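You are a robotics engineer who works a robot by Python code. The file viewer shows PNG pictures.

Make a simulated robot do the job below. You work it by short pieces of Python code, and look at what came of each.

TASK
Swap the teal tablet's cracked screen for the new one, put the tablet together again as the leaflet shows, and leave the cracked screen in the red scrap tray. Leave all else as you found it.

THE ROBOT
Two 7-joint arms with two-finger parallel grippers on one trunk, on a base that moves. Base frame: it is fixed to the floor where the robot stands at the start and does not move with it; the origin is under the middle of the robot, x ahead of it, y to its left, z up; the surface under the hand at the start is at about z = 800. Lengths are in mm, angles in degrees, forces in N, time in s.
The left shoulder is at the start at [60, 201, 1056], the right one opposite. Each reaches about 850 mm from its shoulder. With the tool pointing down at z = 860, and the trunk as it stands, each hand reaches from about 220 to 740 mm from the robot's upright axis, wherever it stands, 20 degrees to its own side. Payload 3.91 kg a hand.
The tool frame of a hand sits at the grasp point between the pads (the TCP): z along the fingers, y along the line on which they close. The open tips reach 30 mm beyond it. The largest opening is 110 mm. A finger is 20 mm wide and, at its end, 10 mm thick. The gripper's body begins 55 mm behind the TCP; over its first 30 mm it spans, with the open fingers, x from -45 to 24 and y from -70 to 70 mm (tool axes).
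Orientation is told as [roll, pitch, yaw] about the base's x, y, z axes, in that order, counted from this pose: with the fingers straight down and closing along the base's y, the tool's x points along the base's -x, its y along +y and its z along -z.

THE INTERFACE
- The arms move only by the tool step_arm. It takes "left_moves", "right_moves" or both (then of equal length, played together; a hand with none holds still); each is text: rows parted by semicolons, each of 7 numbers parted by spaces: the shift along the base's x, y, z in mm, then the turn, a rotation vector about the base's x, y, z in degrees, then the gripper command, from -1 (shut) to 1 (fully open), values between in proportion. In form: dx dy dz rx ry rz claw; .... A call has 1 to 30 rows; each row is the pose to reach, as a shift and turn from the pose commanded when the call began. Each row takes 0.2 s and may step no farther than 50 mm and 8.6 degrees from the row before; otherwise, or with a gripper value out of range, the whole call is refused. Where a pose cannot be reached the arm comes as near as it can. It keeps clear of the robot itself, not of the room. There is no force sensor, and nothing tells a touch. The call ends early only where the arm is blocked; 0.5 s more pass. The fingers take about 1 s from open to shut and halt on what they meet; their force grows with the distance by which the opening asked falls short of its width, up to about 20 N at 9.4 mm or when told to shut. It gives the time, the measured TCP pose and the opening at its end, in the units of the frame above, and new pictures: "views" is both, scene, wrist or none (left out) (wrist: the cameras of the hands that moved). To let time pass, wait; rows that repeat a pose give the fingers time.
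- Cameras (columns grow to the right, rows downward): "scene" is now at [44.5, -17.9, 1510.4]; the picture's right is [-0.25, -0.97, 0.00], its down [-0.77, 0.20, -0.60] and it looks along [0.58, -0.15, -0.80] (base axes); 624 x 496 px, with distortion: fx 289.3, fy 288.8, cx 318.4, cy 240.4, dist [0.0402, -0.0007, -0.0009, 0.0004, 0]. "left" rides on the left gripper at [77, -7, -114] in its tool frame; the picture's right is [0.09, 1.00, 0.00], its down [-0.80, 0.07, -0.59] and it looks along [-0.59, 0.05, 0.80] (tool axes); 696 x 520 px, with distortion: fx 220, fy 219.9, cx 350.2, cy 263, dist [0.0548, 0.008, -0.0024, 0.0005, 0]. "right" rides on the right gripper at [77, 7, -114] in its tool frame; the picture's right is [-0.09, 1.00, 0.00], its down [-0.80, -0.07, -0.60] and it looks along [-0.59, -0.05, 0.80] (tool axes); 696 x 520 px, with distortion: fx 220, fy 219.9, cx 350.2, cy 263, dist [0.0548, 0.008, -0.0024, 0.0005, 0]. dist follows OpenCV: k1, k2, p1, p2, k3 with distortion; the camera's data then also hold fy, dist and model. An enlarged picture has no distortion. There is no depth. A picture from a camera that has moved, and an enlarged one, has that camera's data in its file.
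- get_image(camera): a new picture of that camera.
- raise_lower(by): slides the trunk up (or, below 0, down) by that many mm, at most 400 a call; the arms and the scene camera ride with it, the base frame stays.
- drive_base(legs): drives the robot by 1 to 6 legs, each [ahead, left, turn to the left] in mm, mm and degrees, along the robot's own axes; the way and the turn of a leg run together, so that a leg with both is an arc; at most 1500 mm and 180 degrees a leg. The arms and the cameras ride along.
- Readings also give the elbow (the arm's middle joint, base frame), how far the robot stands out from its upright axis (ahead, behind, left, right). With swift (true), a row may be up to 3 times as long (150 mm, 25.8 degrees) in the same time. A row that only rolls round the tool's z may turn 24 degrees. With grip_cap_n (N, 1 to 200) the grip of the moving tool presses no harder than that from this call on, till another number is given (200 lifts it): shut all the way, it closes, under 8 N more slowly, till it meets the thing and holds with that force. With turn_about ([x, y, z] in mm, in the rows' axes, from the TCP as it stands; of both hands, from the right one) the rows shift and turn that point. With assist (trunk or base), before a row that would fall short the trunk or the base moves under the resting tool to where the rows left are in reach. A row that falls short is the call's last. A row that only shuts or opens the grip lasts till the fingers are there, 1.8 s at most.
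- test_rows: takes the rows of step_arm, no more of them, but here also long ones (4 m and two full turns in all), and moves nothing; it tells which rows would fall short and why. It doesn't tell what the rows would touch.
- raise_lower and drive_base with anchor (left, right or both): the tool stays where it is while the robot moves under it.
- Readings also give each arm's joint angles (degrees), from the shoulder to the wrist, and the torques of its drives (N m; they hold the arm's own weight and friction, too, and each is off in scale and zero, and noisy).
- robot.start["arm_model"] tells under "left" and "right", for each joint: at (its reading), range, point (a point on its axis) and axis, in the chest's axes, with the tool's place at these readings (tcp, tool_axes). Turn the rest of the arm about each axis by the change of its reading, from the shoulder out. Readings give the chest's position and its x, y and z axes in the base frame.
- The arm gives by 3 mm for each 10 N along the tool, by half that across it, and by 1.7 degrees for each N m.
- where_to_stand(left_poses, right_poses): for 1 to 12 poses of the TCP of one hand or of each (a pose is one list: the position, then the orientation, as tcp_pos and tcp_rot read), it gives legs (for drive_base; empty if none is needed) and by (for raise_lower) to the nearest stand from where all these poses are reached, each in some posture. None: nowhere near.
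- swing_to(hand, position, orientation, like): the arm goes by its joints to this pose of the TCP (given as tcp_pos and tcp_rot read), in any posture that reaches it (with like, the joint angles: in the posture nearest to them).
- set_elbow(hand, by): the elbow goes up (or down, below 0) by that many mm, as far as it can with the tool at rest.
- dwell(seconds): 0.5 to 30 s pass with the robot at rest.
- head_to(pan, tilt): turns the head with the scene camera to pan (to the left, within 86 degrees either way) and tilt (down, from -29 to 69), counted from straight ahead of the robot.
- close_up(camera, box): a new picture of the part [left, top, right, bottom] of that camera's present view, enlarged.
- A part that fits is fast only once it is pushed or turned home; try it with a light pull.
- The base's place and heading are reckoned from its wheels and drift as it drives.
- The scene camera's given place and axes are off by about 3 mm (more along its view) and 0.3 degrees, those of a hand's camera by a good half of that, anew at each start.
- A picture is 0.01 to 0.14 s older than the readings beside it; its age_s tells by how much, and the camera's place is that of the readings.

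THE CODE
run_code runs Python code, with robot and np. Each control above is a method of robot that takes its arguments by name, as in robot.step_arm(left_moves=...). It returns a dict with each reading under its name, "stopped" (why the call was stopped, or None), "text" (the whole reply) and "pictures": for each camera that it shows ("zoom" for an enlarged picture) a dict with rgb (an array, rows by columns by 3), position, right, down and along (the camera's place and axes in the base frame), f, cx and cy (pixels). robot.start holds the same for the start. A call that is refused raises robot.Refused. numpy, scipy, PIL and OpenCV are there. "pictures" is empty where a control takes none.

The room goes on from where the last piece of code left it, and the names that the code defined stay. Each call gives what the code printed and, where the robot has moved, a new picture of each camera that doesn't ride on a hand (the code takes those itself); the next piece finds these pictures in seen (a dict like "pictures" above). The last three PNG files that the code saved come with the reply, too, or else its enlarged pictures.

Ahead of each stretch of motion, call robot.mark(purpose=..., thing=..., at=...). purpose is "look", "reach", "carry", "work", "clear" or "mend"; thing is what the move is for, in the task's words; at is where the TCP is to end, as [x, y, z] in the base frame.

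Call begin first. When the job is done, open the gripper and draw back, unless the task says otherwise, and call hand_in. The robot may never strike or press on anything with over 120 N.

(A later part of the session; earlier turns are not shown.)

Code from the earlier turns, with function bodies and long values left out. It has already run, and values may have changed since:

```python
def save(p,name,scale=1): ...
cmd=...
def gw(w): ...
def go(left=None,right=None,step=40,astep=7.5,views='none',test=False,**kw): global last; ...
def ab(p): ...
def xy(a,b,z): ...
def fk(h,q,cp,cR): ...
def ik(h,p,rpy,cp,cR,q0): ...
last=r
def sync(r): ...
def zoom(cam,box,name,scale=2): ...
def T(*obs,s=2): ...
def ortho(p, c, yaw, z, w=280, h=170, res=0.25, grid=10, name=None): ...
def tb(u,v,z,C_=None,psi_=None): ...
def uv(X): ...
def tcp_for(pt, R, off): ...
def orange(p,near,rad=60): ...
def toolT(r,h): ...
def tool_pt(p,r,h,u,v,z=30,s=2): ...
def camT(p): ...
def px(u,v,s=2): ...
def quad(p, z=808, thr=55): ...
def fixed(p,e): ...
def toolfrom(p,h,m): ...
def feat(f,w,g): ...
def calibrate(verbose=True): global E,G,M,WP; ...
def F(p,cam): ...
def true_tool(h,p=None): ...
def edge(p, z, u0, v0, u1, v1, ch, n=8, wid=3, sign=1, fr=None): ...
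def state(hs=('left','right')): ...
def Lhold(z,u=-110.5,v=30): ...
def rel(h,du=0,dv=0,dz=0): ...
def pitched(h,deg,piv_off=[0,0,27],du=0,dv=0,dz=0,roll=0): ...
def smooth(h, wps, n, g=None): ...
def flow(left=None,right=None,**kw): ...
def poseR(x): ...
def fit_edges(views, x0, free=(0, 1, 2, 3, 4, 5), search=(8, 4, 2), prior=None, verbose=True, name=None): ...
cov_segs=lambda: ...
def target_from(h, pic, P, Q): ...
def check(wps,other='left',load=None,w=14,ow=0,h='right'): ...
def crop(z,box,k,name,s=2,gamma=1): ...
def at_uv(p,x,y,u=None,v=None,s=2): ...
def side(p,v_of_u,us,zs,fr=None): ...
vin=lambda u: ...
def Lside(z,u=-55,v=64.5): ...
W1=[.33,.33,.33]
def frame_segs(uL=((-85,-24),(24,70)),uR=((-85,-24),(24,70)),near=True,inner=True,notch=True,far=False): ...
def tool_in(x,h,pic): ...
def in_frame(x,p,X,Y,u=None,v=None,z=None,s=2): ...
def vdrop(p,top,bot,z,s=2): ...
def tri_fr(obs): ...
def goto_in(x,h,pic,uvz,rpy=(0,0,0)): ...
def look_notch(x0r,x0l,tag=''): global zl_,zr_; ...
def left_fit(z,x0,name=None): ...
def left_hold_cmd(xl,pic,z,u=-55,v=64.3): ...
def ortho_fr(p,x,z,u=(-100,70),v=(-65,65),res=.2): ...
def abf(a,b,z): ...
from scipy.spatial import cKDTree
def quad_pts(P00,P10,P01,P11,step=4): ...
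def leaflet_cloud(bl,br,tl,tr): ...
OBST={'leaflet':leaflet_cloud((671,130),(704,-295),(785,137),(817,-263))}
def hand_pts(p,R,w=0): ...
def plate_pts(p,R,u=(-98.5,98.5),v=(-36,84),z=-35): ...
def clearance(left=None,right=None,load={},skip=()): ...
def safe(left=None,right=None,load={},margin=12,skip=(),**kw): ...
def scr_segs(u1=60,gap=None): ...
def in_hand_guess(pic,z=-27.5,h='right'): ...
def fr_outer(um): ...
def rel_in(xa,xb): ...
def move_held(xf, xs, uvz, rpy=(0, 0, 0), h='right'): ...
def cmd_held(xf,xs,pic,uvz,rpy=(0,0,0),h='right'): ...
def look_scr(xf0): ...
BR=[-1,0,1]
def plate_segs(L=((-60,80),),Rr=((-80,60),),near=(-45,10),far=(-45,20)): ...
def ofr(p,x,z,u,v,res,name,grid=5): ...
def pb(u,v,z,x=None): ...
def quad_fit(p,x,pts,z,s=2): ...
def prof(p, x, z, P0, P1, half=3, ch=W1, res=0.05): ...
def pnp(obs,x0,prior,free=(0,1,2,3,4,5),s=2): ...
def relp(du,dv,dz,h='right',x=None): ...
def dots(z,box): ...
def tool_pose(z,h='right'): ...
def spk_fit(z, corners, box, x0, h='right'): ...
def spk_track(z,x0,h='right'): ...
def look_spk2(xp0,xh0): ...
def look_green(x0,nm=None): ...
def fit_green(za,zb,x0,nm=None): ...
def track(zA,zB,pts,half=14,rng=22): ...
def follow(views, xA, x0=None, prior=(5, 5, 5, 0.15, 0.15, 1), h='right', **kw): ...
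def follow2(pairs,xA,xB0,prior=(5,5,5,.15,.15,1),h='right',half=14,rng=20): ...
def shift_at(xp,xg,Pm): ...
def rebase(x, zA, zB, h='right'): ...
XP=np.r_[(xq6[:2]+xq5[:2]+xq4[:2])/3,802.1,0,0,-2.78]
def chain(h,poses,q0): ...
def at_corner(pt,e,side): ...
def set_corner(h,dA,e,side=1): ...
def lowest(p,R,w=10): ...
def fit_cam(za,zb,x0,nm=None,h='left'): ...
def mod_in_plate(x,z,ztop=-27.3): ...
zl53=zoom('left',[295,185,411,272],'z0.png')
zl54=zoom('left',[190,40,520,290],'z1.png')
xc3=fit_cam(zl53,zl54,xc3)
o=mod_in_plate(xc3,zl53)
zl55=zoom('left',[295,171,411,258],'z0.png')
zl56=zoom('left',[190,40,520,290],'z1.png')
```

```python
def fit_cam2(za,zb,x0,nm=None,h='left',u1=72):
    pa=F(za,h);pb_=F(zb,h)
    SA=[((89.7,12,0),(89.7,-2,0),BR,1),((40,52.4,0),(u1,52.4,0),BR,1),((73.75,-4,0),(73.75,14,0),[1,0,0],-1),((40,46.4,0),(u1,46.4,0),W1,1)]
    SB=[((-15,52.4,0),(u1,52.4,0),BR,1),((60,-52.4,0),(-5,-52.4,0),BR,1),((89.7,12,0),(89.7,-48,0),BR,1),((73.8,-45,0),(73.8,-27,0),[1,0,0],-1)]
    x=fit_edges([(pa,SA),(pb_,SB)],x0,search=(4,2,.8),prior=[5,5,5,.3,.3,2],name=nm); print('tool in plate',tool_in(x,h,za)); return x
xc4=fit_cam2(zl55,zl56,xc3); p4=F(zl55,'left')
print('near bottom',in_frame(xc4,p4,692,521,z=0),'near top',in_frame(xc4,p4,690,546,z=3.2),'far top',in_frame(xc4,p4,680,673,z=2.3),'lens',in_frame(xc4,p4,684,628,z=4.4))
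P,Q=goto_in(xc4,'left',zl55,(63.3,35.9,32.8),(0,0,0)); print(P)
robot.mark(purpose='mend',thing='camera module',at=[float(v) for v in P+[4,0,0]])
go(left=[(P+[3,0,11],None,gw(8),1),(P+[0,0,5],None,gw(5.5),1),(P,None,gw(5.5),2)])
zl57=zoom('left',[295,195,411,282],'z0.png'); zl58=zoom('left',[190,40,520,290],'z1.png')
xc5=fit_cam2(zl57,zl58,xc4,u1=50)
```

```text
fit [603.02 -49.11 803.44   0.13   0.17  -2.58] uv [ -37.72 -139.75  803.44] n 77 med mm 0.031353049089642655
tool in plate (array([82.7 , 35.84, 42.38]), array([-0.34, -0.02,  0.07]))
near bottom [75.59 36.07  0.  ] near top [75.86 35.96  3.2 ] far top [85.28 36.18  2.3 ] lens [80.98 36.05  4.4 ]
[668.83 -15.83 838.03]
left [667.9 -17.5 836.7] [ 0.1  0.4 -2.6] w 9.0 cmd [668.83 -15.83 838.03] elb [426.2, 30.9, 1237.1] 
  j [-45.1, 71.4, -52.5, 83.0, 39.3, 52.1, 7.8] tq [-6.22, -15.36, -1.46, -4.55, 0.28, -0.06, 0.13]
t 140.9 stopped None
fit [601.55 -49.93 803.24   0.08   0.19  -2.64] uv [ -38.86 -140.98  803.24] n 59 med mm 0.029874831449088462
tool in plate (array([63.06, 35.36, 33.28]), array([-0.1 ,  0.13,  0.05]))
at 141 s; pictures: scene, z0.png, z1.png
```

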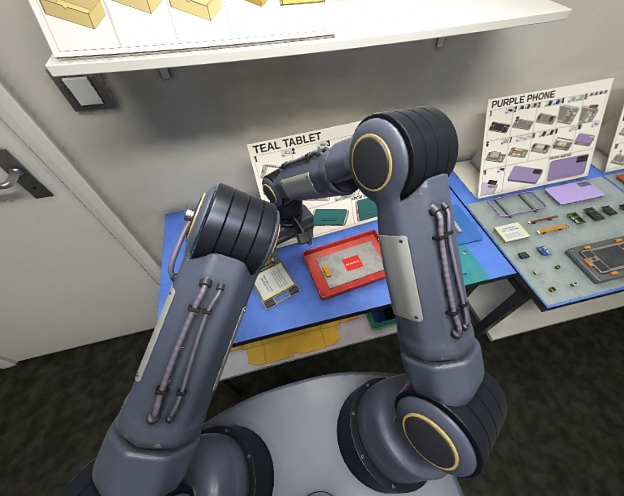

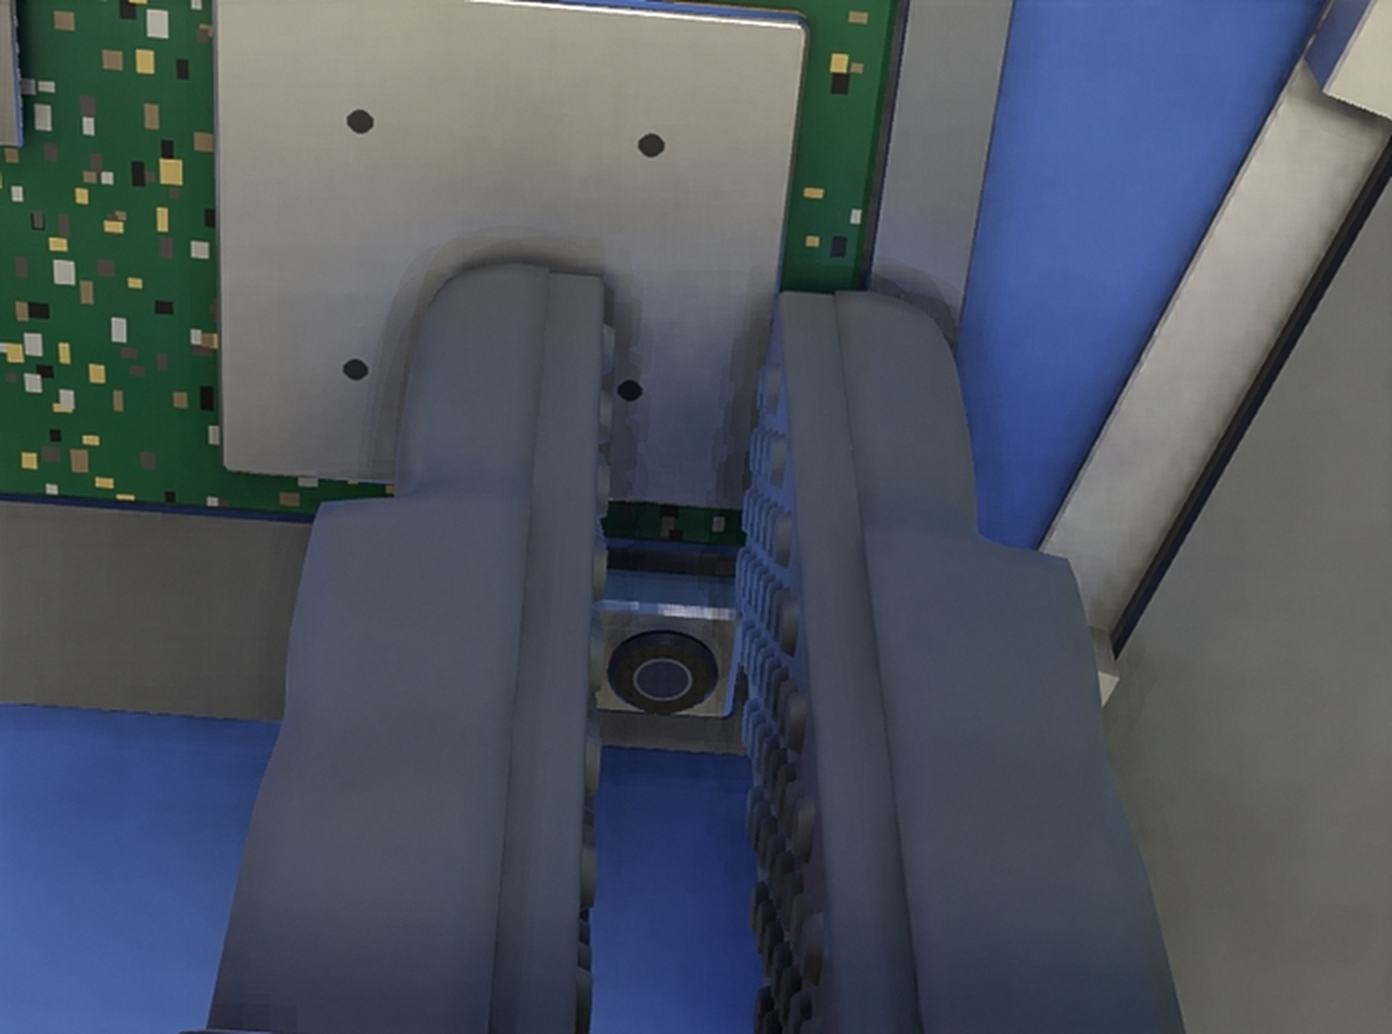

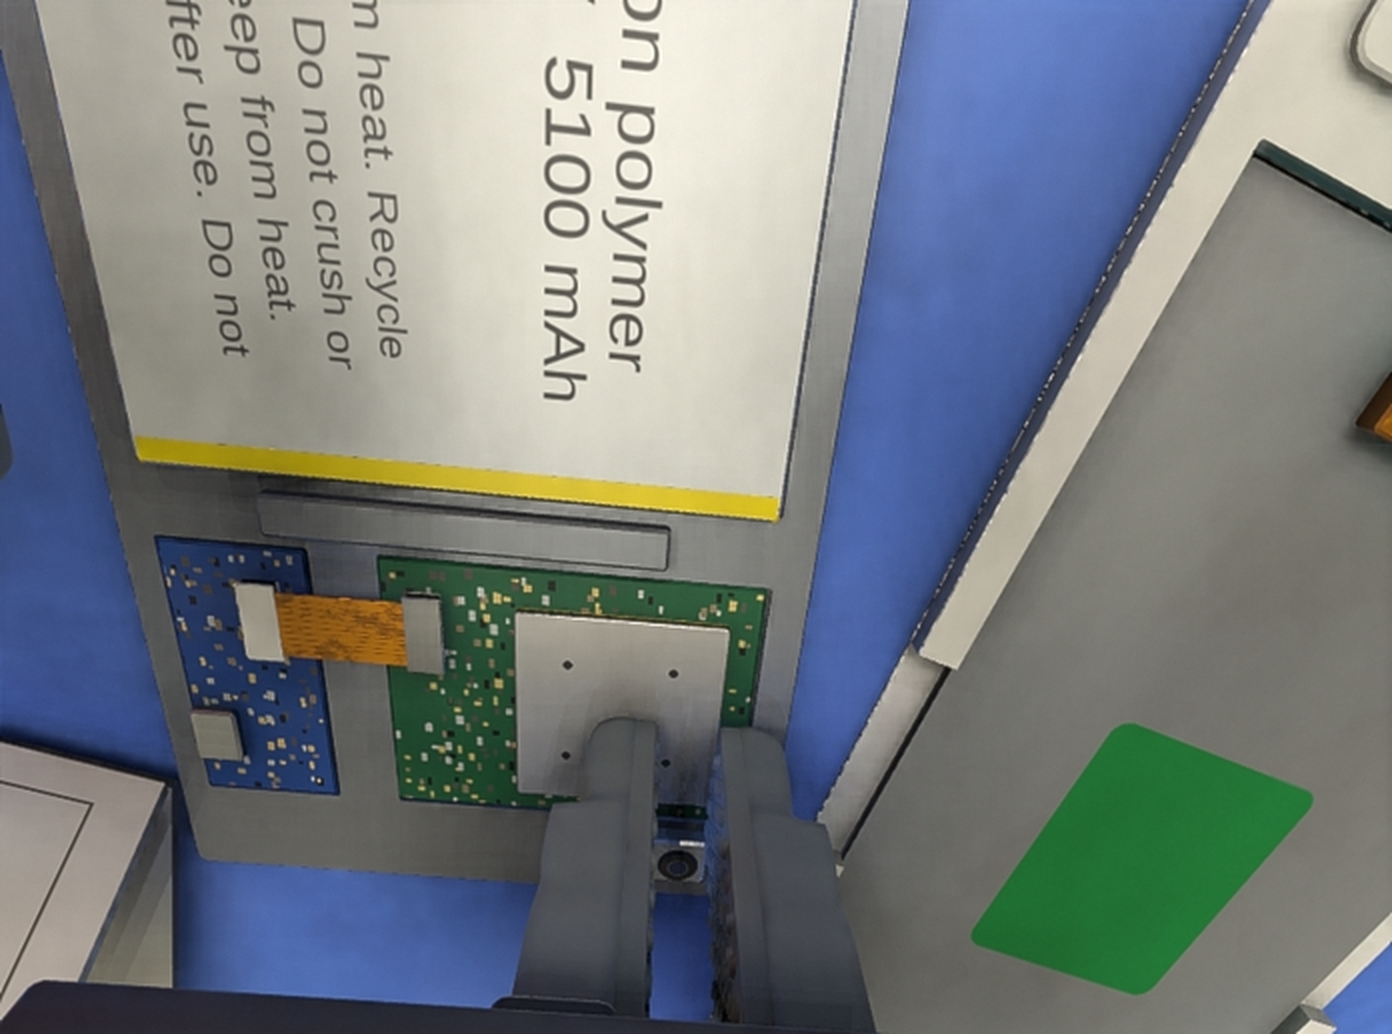

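```python
go(left=[(None,None,gw(4.0),1),(relp(0.8,0.5,-0.9,h='left'),None,None,2)])
zl57=zoom('left',[295,195,411,282],'z0.png'); zl58=zoom('left',[190,40,520,290],'z1.png')
xc5=fit_cam2(zl57,zl58,xc5,u1=50)
```

```text
left [668.8 -14.6 834. ] [ 0.   0.1 -2.6] w 3.3 cmd [669.66 -15.37 837.13] elb [427.6, 28.8, 1233.6] 
  j [-44.9, 71.4, -52.3, 83.3, 39.4, 51.6, 7.6] tq [-5.98, -15.0, -1.15, -4.53, 0.31, -0.03, 0.11]
t 142.0 stopped None
fit [601.86 -49.4  802.43   0.19   0.31  -2.7 ] uv [ -38.73 -140.39  802.43] n 62 med mm 0.03230677578412044
tool in plate (array([63.39, 36.38, 32.08]), array([-0.18, -0.08,  0.12]))
at 142 s; pictures: scene, z0.png, z1.png
```

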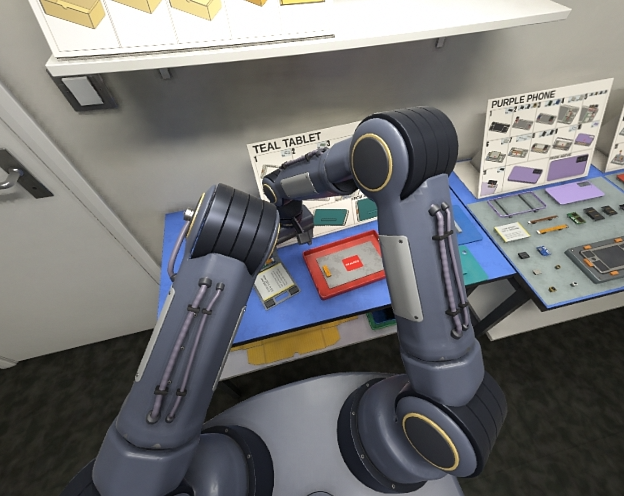

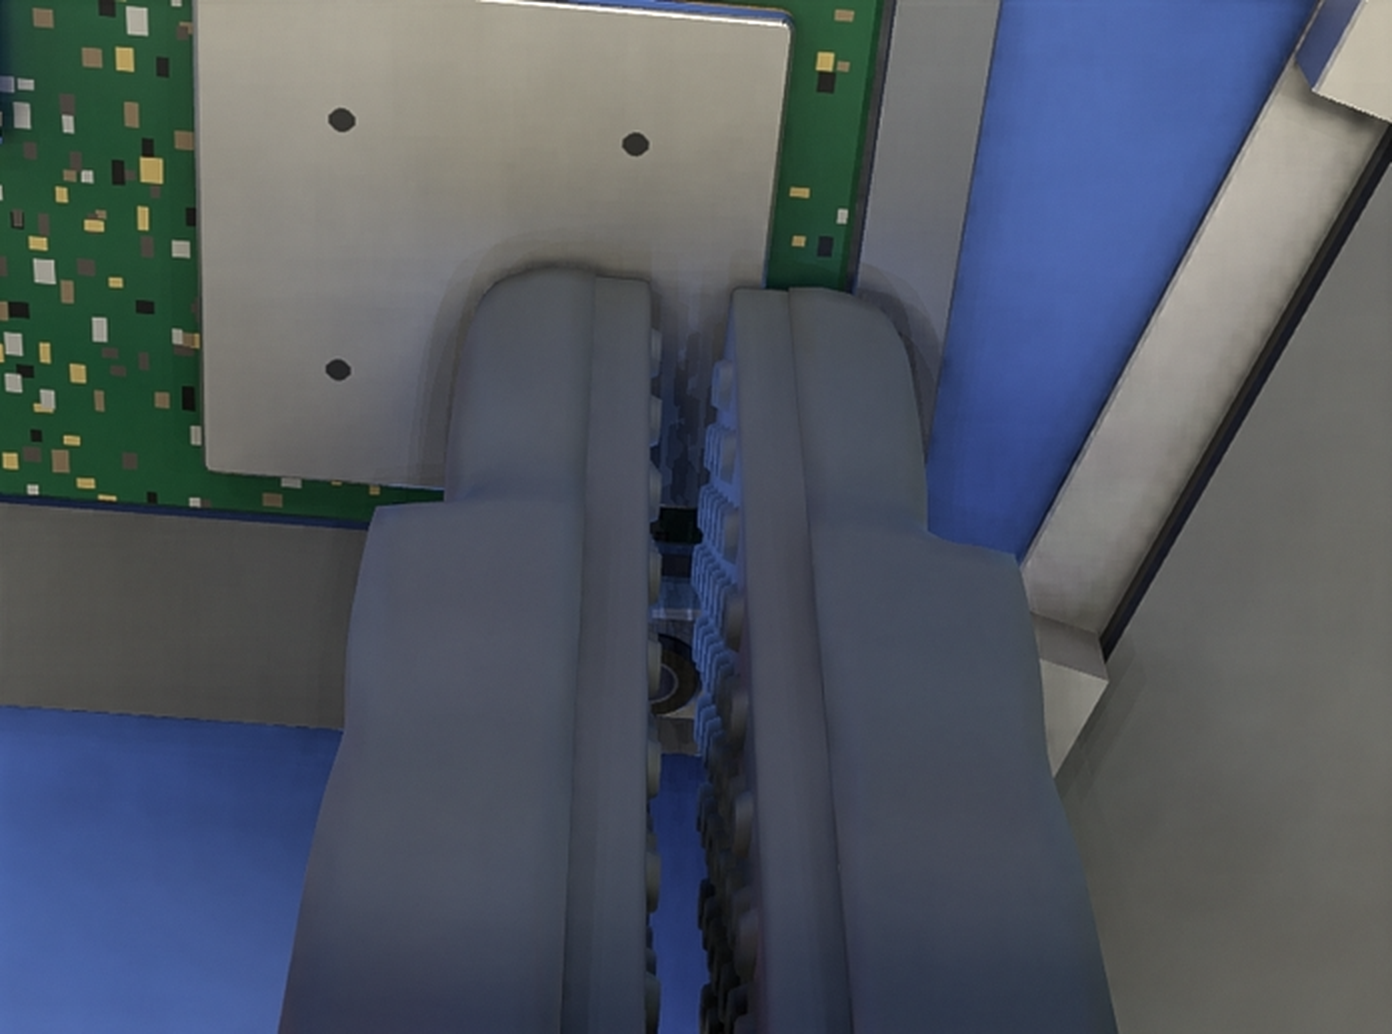

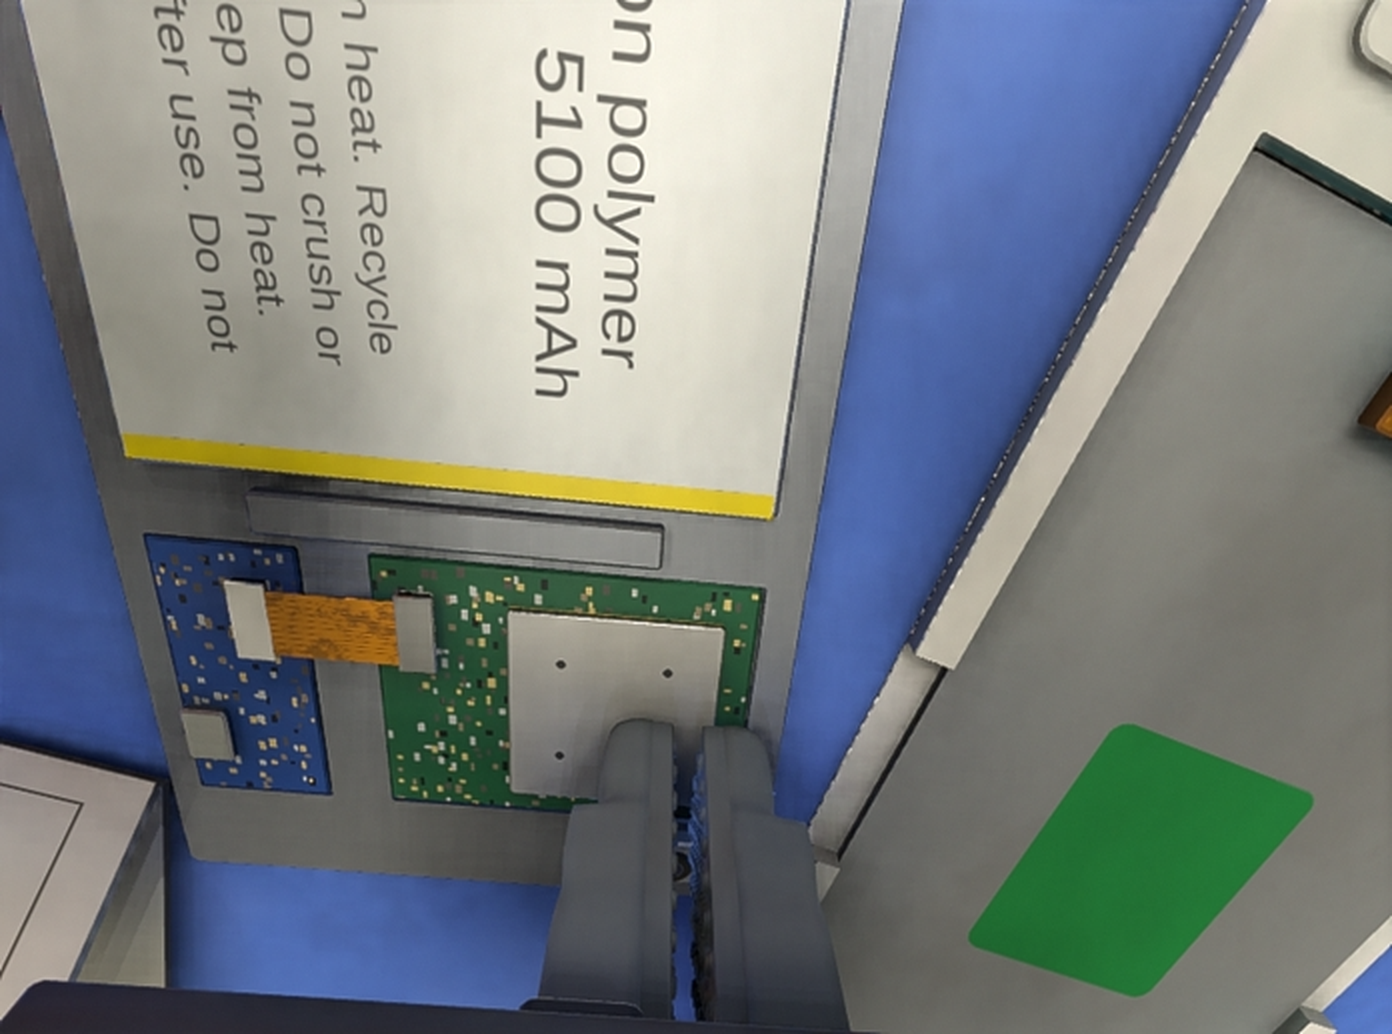

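```python
go(left=[(relp(2.0,-0.3,0.5,h='left'),None,None,1),(relp(3.7,-0.4,0.5,h='left'),None,None,2)])
zl57=zoom('left',[295,195,411,282],'z0.png'); zl58=zoom('left',[190,40,520,290],'z1.png')
xc5=fit_cam2(zl57,zl58,xc5,u1=52); crop(zl57,[600,440,760,740],7,'z1.png',gamma=.6)
```

```text
left [673.  -16.6 835.8] [ 0.   0.1 -2.6] w 3.3 cmd [673.33 -15.95 837.63] elb [429.3, 27.7, 1233.3] 
  j [-44.5, 71.6, -52.4, 82.3, 39.2, 52.1, 7.8] tq [-5.96, -14.87, -1.65, -4.71, 0.24, 0.05, 0.18]
t 142.8 stopped None
fit [602.53 -49.11 803.79   0.05   0.21  -2.65] uv [ -38.19 -139.9   803.79] n 63 med mm 0.03912729403358215
tool in plate (array([66.88, 35.43, 32.36]), array([-0.23, -0.11,  0.08]))
at 143 s; pictures: scene, z0.png, z1.png
```

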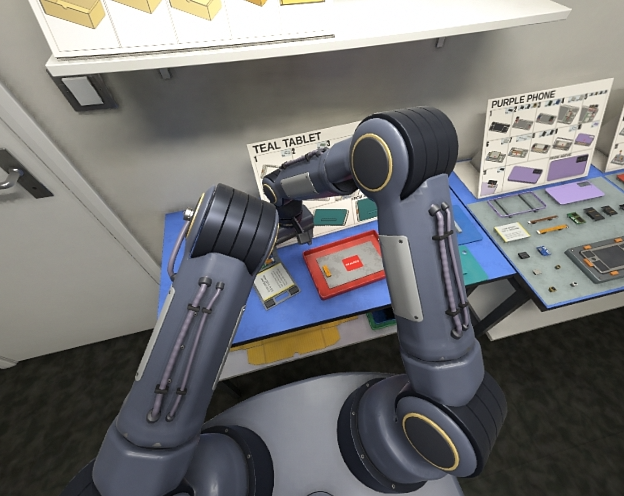

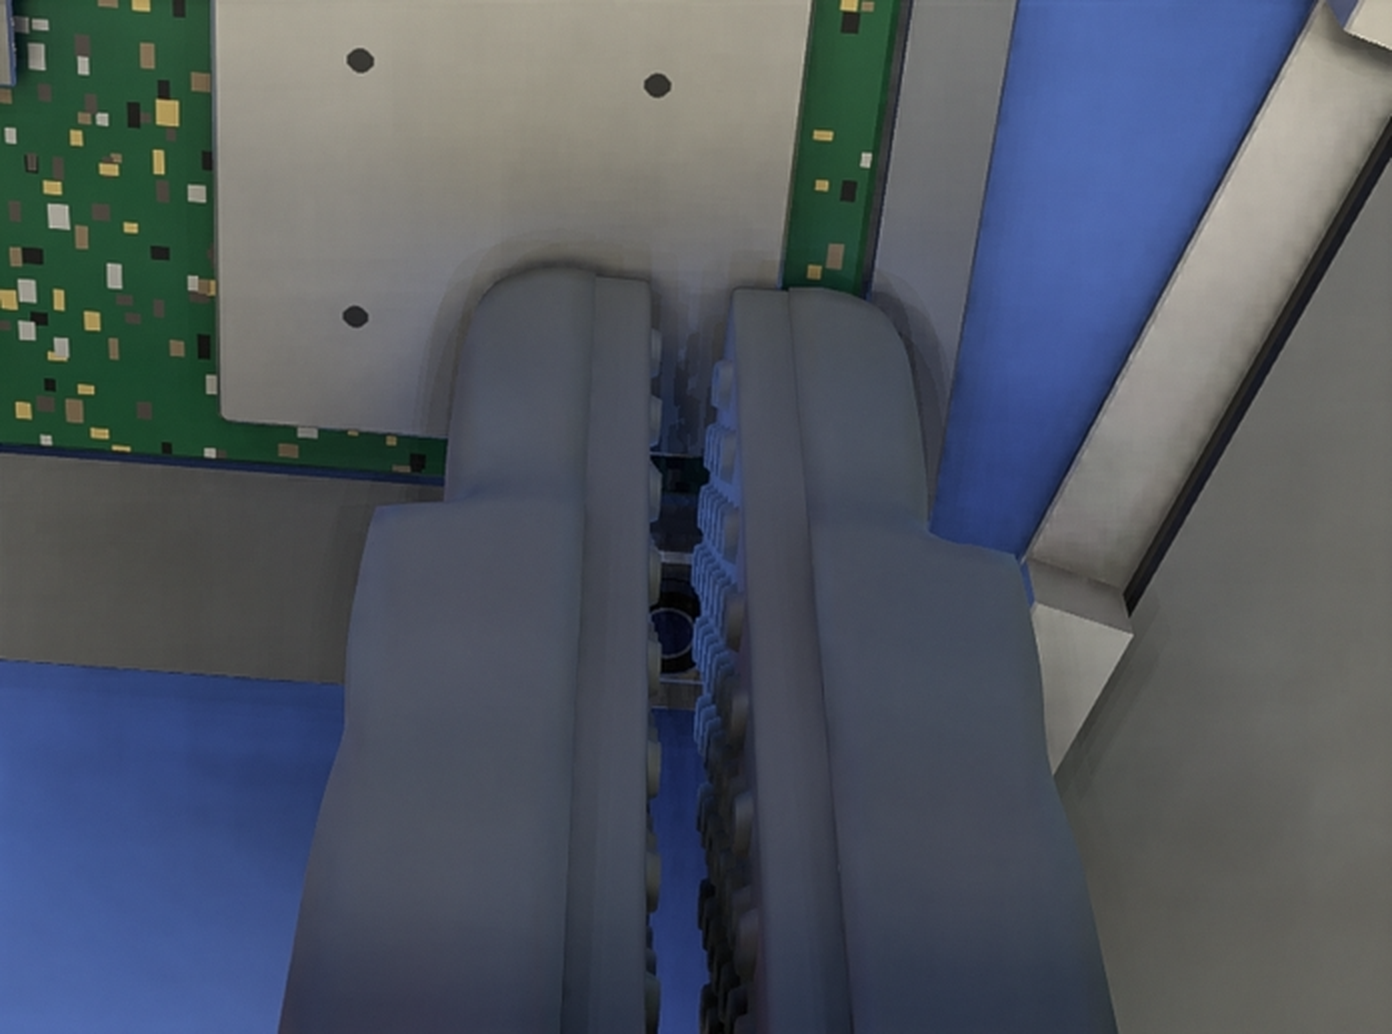

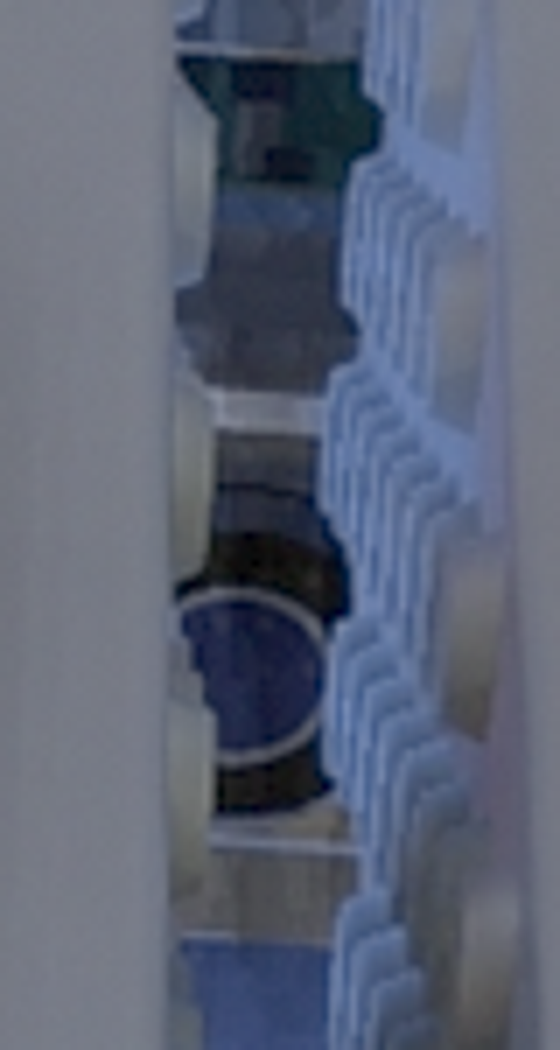

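```python
robot.mark(purpose='clear',thing='camera module',at=[float(v) for v in relp(0,0,14,h='left')])
go(left=[(relp(-1,0,4,h='left'),None,None,1),(relp(0,0,14,h='left'),None,gw(24),2)])
zl59=zoom('left',[295,185,411,272],'z0.png'); zl60=zoom('left',[190,40,520,290],'z1.png')
xc6=fit_cam2(zl59,zl60,xc5,u1=55); crop(zl59,[560,440,820,700],8,'z1.png',gamma=.7)
```

```text
left [671.9 -16.8 850.2] [ 0.   0.2 -2.6] w 24.4 cmd [673.33 -15.95 851.63] elb [424.0, 31.9, 1240.3] 
  j [-45.2, 70.2, -53.1, 82.2, 38.2, 53.7, 8.4] tq [-6.4, -15.81, -1.69, -4.37, 0.17, 0.05, 0.16]
t 144.2 stopped None
fit [603.1  -50.33 803.52   0.11   0.21  -2.62] uv [ -37.26 -140.88  803.52] n 59 med mm 0.025872199564706783
tool in plate (array([67.47, 35.87, 46.45]), array([-0.15,  0.08,  0.1 ]))
at 144 s; pictures: scene, z0.png, z1.png
```

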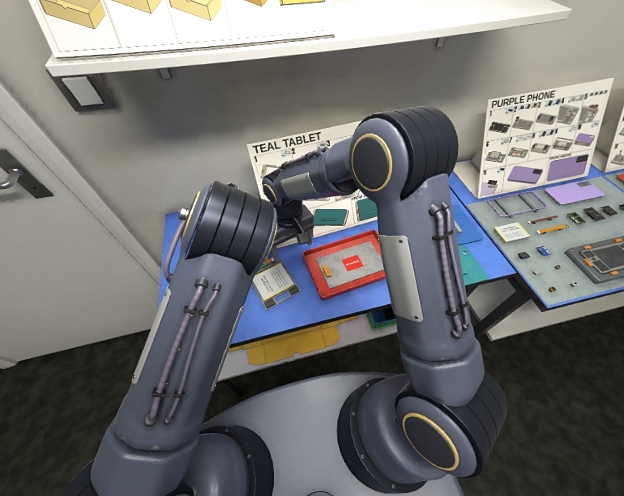

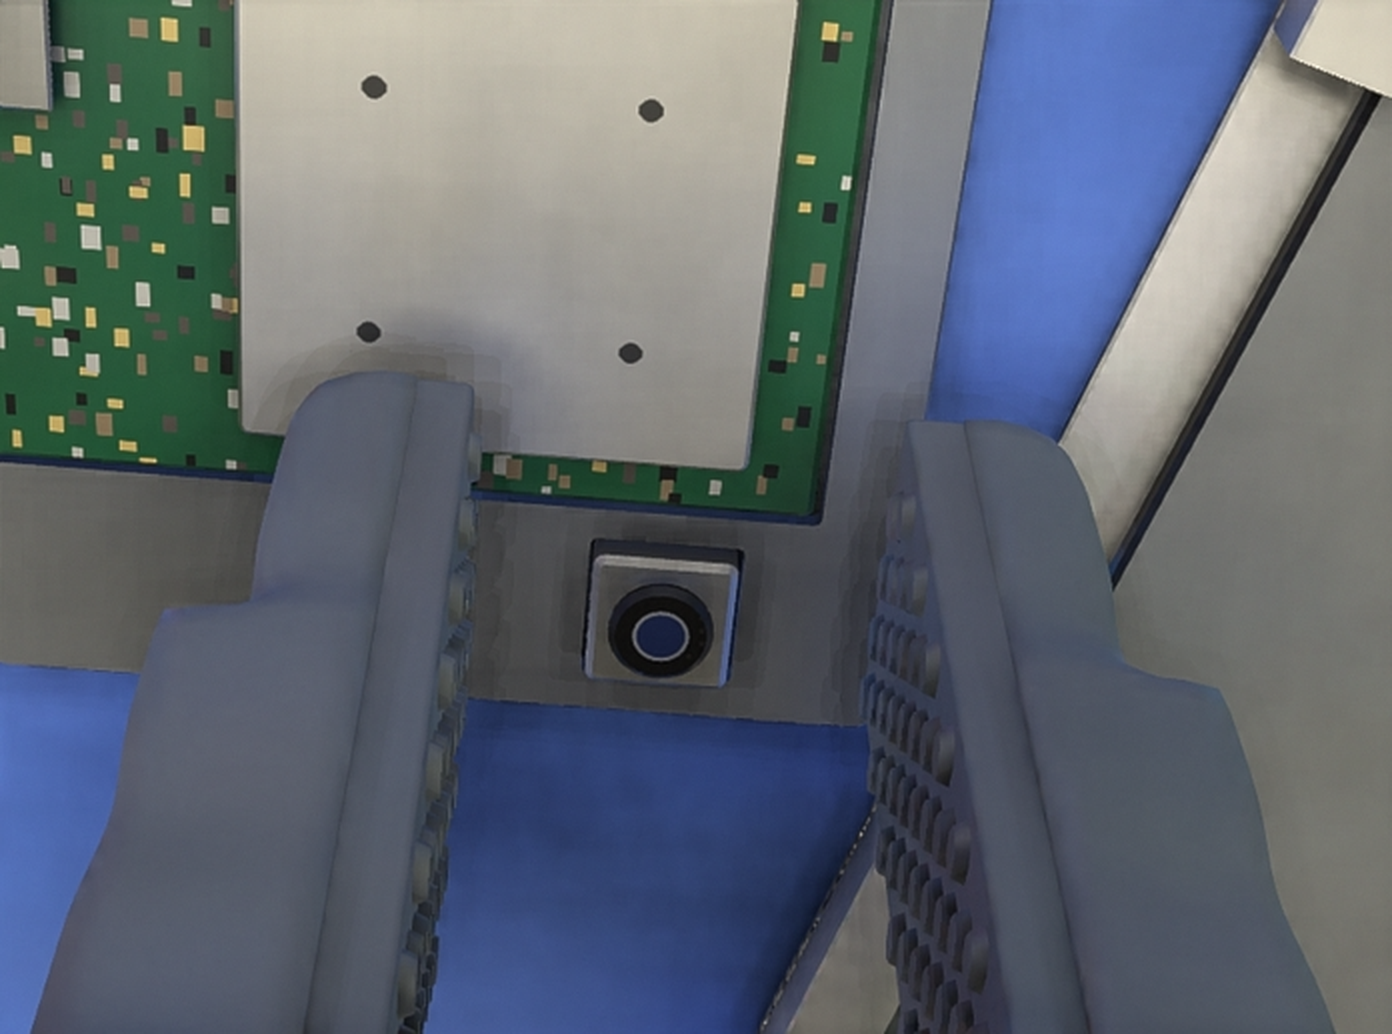

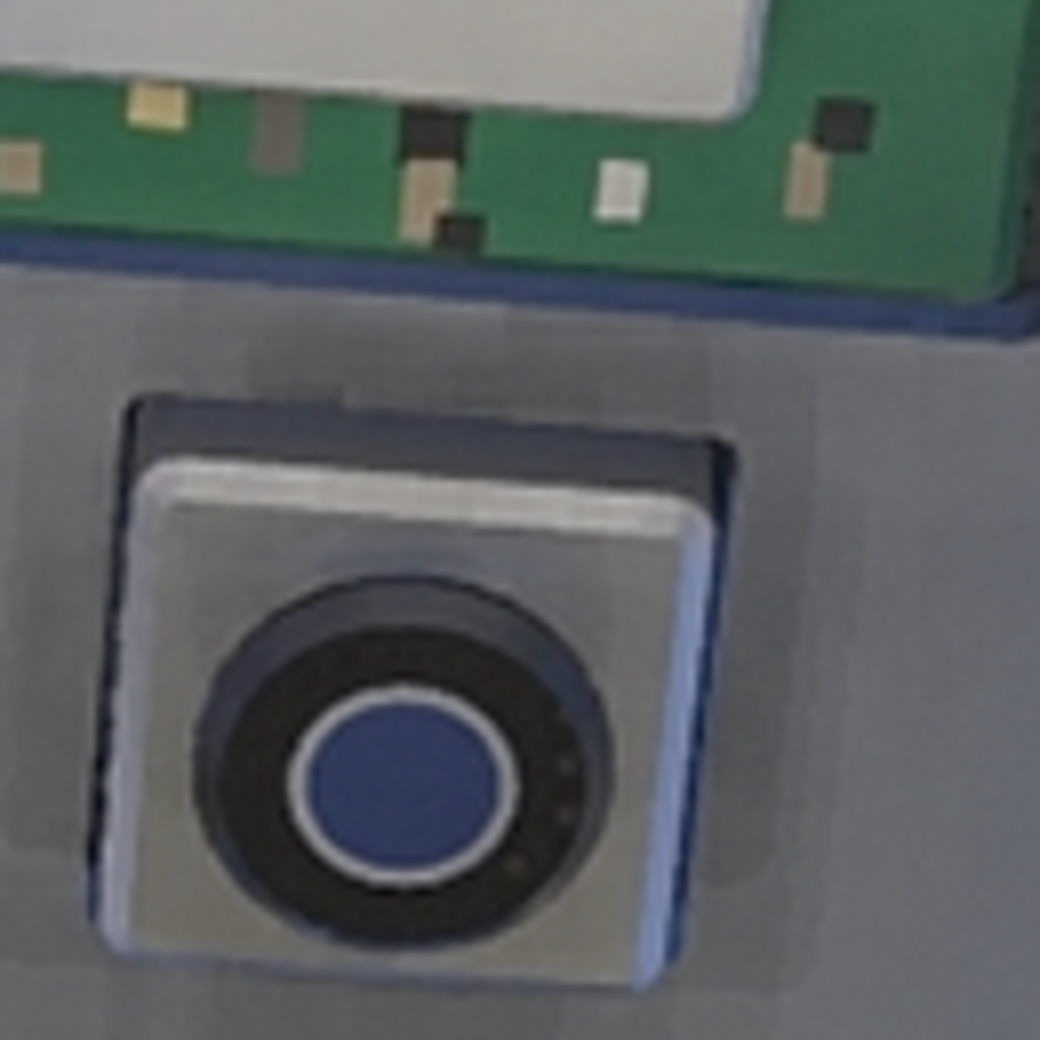

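```python
import inspect
print(OBST.keys() if isinstance(OBST,dict) else type(OBST))
s=robot.get_image(camera='scene')['pictures']['scene']; save(s,'s.png',2)
r_=robot.get_image(camera='right')['pictures']['right']; save(r_,'r.png',2)
l_=robot.get_image(camera='left')['pictures']['left']; save(l_,'l.png',2)
```

```text
dict_keys(['leaflet', 'tray', 'printer', 'shelf'])
at 144 s; pictures: s.png, r.png, l.png
```

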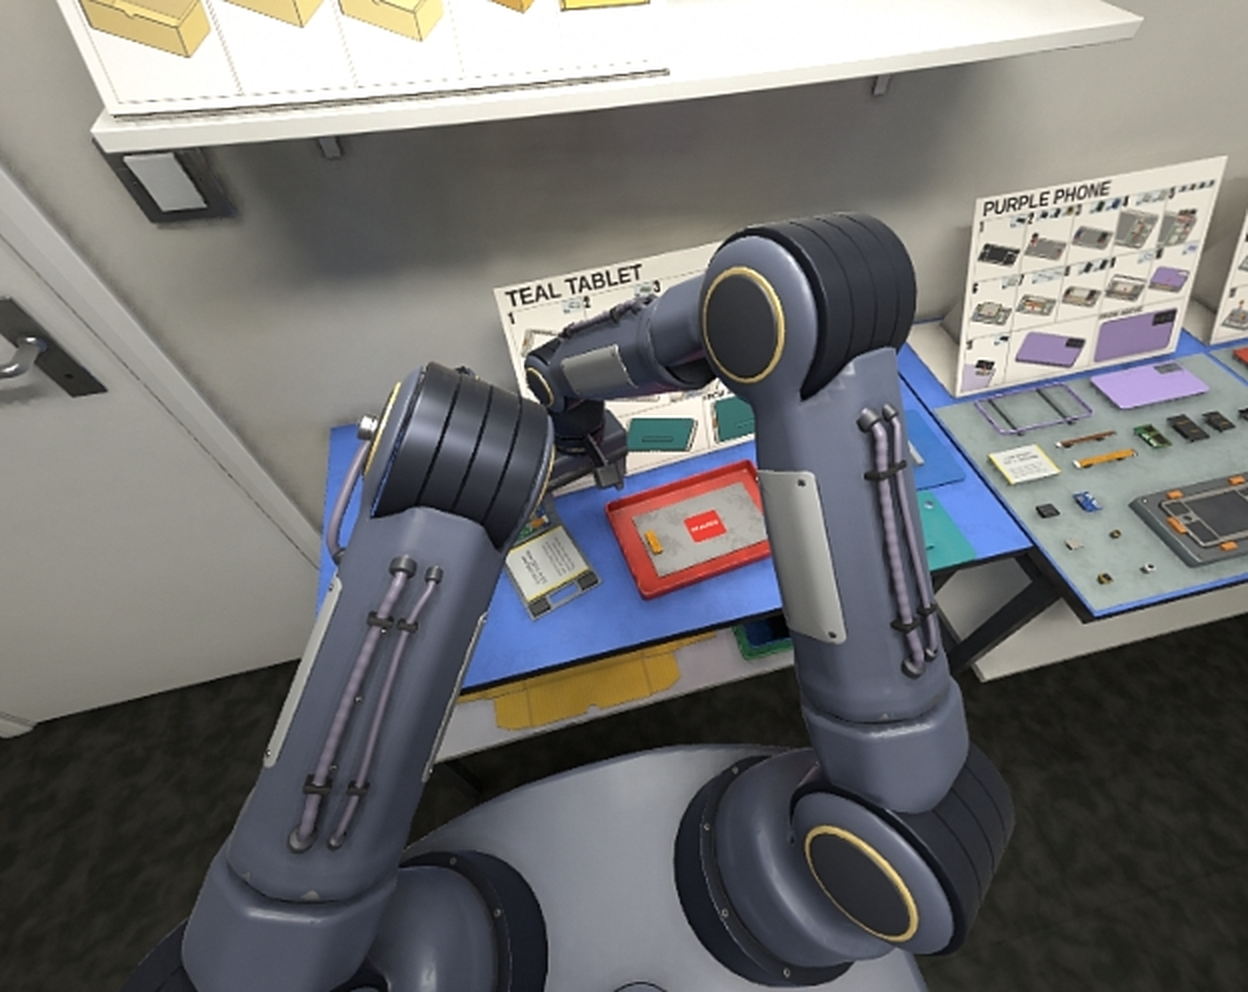

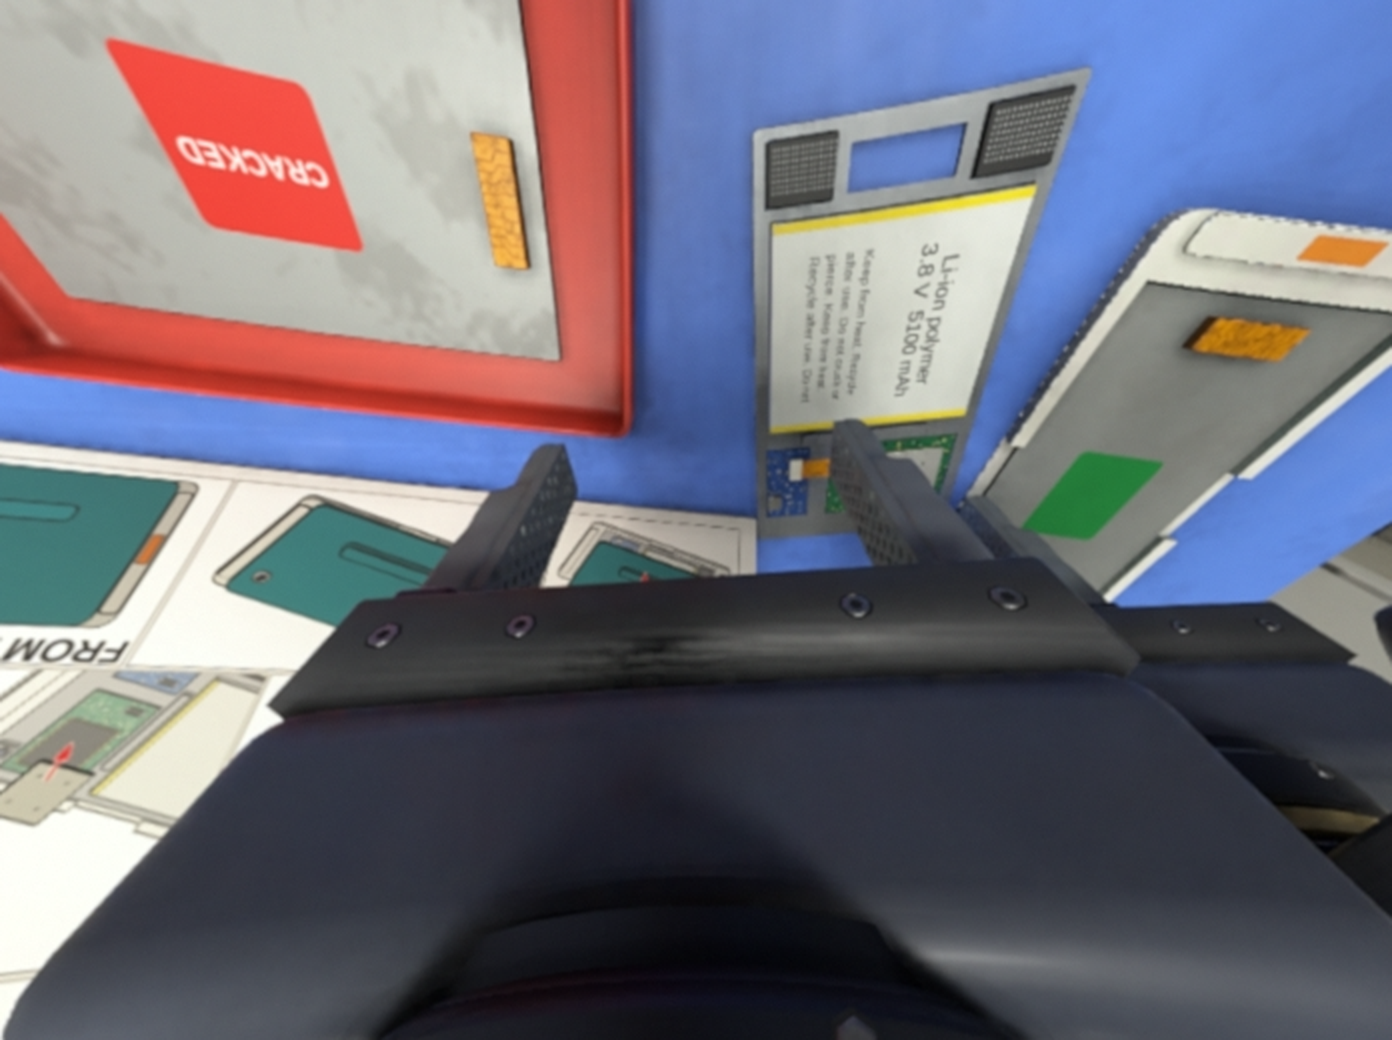

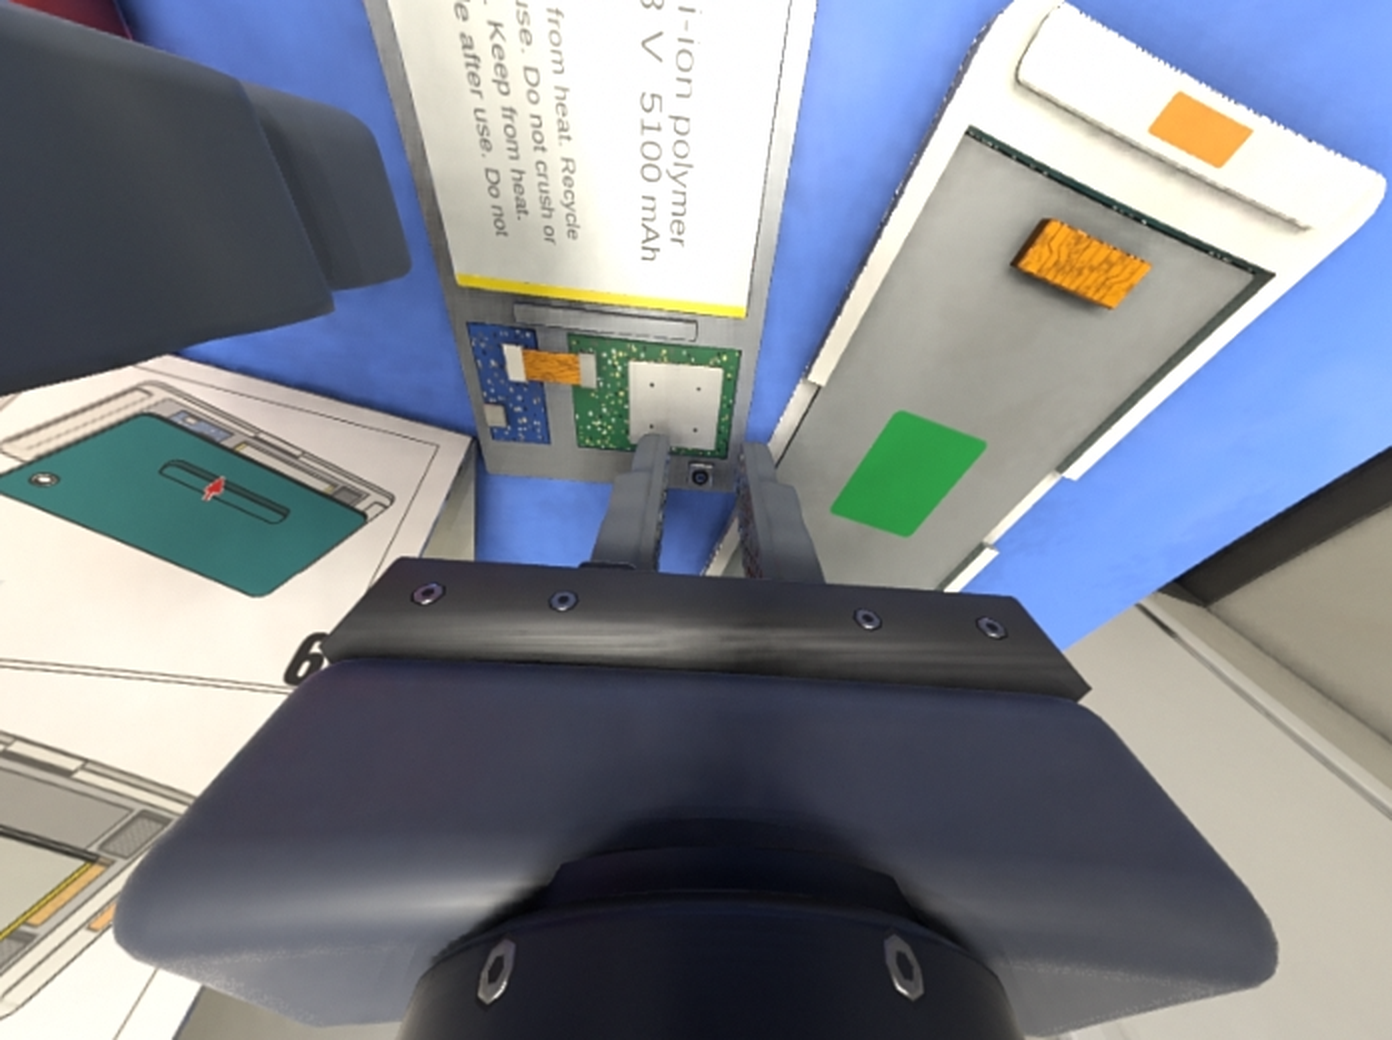

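```python
Lw=[(cmd['left']['p']+np.array([-6,20,22]),[0,-3,-5],gw(18)),(np.array([645,130,880]),[0,-30,-15],-1),(np.array([642.13,176.3,856]),[0,-45,-18.5],-1)]
Rw=[(cmd['right']['p']+np.array([0,2,0]),[0,.3,-3],gw(100),1.5),(pb(0,-25,885),[0,.3,-3],1,2),(pb(0,0,846),[0,.3,-2.8],1,2)]
print(clearance(Lw,Rw))
go(left=smooth('left',Lw,None),right=smooth('right',Rw,None),step=50,astep=8.6,test=True)
```

```text
{('left', 'leaflet'): (30.8, 0.0), ('left', 'tray'): (119.0, 0.0), ('left', 'printer'): (439.6, 0.0), ('left', 'shelf'): (172.7, 1.25), ('right', 'leaflet'): (62.8, 6.0), ('right', 'tray'): (34.9, 3.75), ('right', 'printer'): (330.3, 1.0), ('right', 'shelf'): (150.6, 0.0), 'hands': (3.5, 1.0)}
every row is in reach
at 144 s; pictures: scene
```

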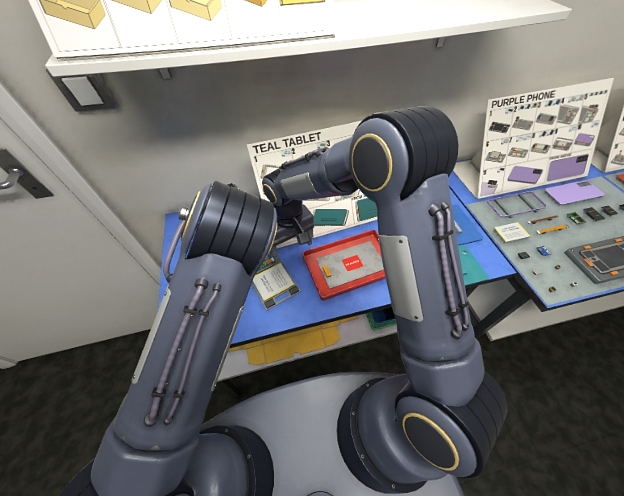

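```python
def hd(pl,Rl,gl,pr,Rr_,gr):
    a=hand_pts(pl,Rl,(gl+1)*55); b=hand_pts(pr,Rr_,(gr+1)*55); d,i=cKDTree(a).query(b); j=d.argmin(); return round(d[j],1),a[i[j]],b[j]
print(hd(cmd['left']['p'],cmd['left']['R'],cmd['left']['g'],cmd['right']['p'],cmd['right']['R'],cmd['right']['g']))
Lw=[(cmd['left']['p']+np.array([0,42,6]),[0,-2,-4],gw(18)),(np.array([650,130,875]),[0,-28,-14],-1),(np.array([642.13,176.3,856]),[0,-45,-18.5],-1)]
Rw=[(cmd['right']['p']+np.array([0,0,0]),[0,.3,-3],gw(95),2),(pb(0,-25,885),[0,.3,-3],1,2),(pb(0,0,846),[0,.3,-2.8],1,2)]
print(clearance(Lw,Rw))
for a,b in zip(smooth('left',Lw,None),smooth('right',Rw,None)): print(a[0],b[0],hd(*a,*b)[0],lowest(a[0],a[1]))
```

```text
(np.float64(14.2), array([635.15, -44.08, 981.84]), array([627.35, -55.57, 984.87]))
{('left', 'leaflet'): (30.8, 0.0), ('left', 'tray'): (119.0, 0.0), ('left', 'printer'): (439.6, 0.0), ('left', 'shelf'): (185.7, 2.25), ('right', 'leaflet'): (62.8, 6.0), ('right', 'tray'): (35.0, 4.25), ('right', 'printer'): (330.2, 2.0), ('right', 'shelf'): (150.6, 0.0), 'hands': (14.2, 0.0)}
[673.33  22.81 857.13] [ 599.17 -126.2   900.  ] 17.7 26.8
[671.18  52.54 862.34] [ 599.17 -126.2   900.  ] 40.3 31.5
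[665.21  78.68 867.77] [ 600.25 -103.97  895.21] 43.8 36.4
[657.82 102.03 872.31] [601.74 -73.26 885.  ] 33.1 40.7
[651.46 123.31 874.81] [602.49 -57.9  869.17] 40.1 43.5
[647.6  143.   873.45] [602.96 -48.29 846.  ] 53.9 42.7
at 144 s; pictures: none, as the robot has not moved
```

```python
robot.mark(purpose='reach',thing='mid plate',at=pb(0,0,832).tolist())
r=safe(Lw,Rw,grip_cap_n=200)
z60=zoom('right',[180,0,560,290],'z0.png'); p=F(z60,'right')
xp=fit_edges([(p,plate_segs(L=((-85,-25),),Rr=((-85,-25),),near=(-45,45),far=None))],XP,search=(4,2),prior=[5,5,5,.3,.3,2],name='f')
print(tool_in(xp,'right',z60)); print(last['right_width'])
```

```text
{('left', 'leaflet'): (30.8, 0.0), ('right', 'leaflet'): (62.8, 6.0), ('right', 'tray'): (35.0, 4.25), 'hands': (14.2, 0.0)}
left [640.9 175.3 853.5] [  0.3 -44.9 -18.4] w 0.0 cmd [642.13 176.3  856.  ] elb [504.2, 290.4, 1303.1] 
  j [2.2, 38.2, -10.3, 137.0, 5.4, -43.1, -19.6] tq [-4.85, -10.3, 3.35, -1.78, 0.21, -0.86, 0.1]
right [602.5 -48.3 844.6] [-0.2  0.  -3.1] w 109.7 cmd [602.96 -48.29 846.  ] elb [392.4, -112.4, 1276.3] 
  j [-32.5, 58.5, -10.0, 88.0, -13.8, 43.8, 20.1] tq [-6.85, -14.85, 0.94, -3.92, -0.01, 0.27, -0.03]
t 146.9 stopped None
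fit [603.55 -48.51 804.98   0.04   0.1   -2.75] uv [ -37.41 -139.02  804.98] n 52 med mm 0.014944515135623102
(array([-2.53,  1.23, 42.03]), array([-0.06, -0.2 , -0.41]))
109.7
at 147 s; pictures: scene, z0.png, f0.png
```

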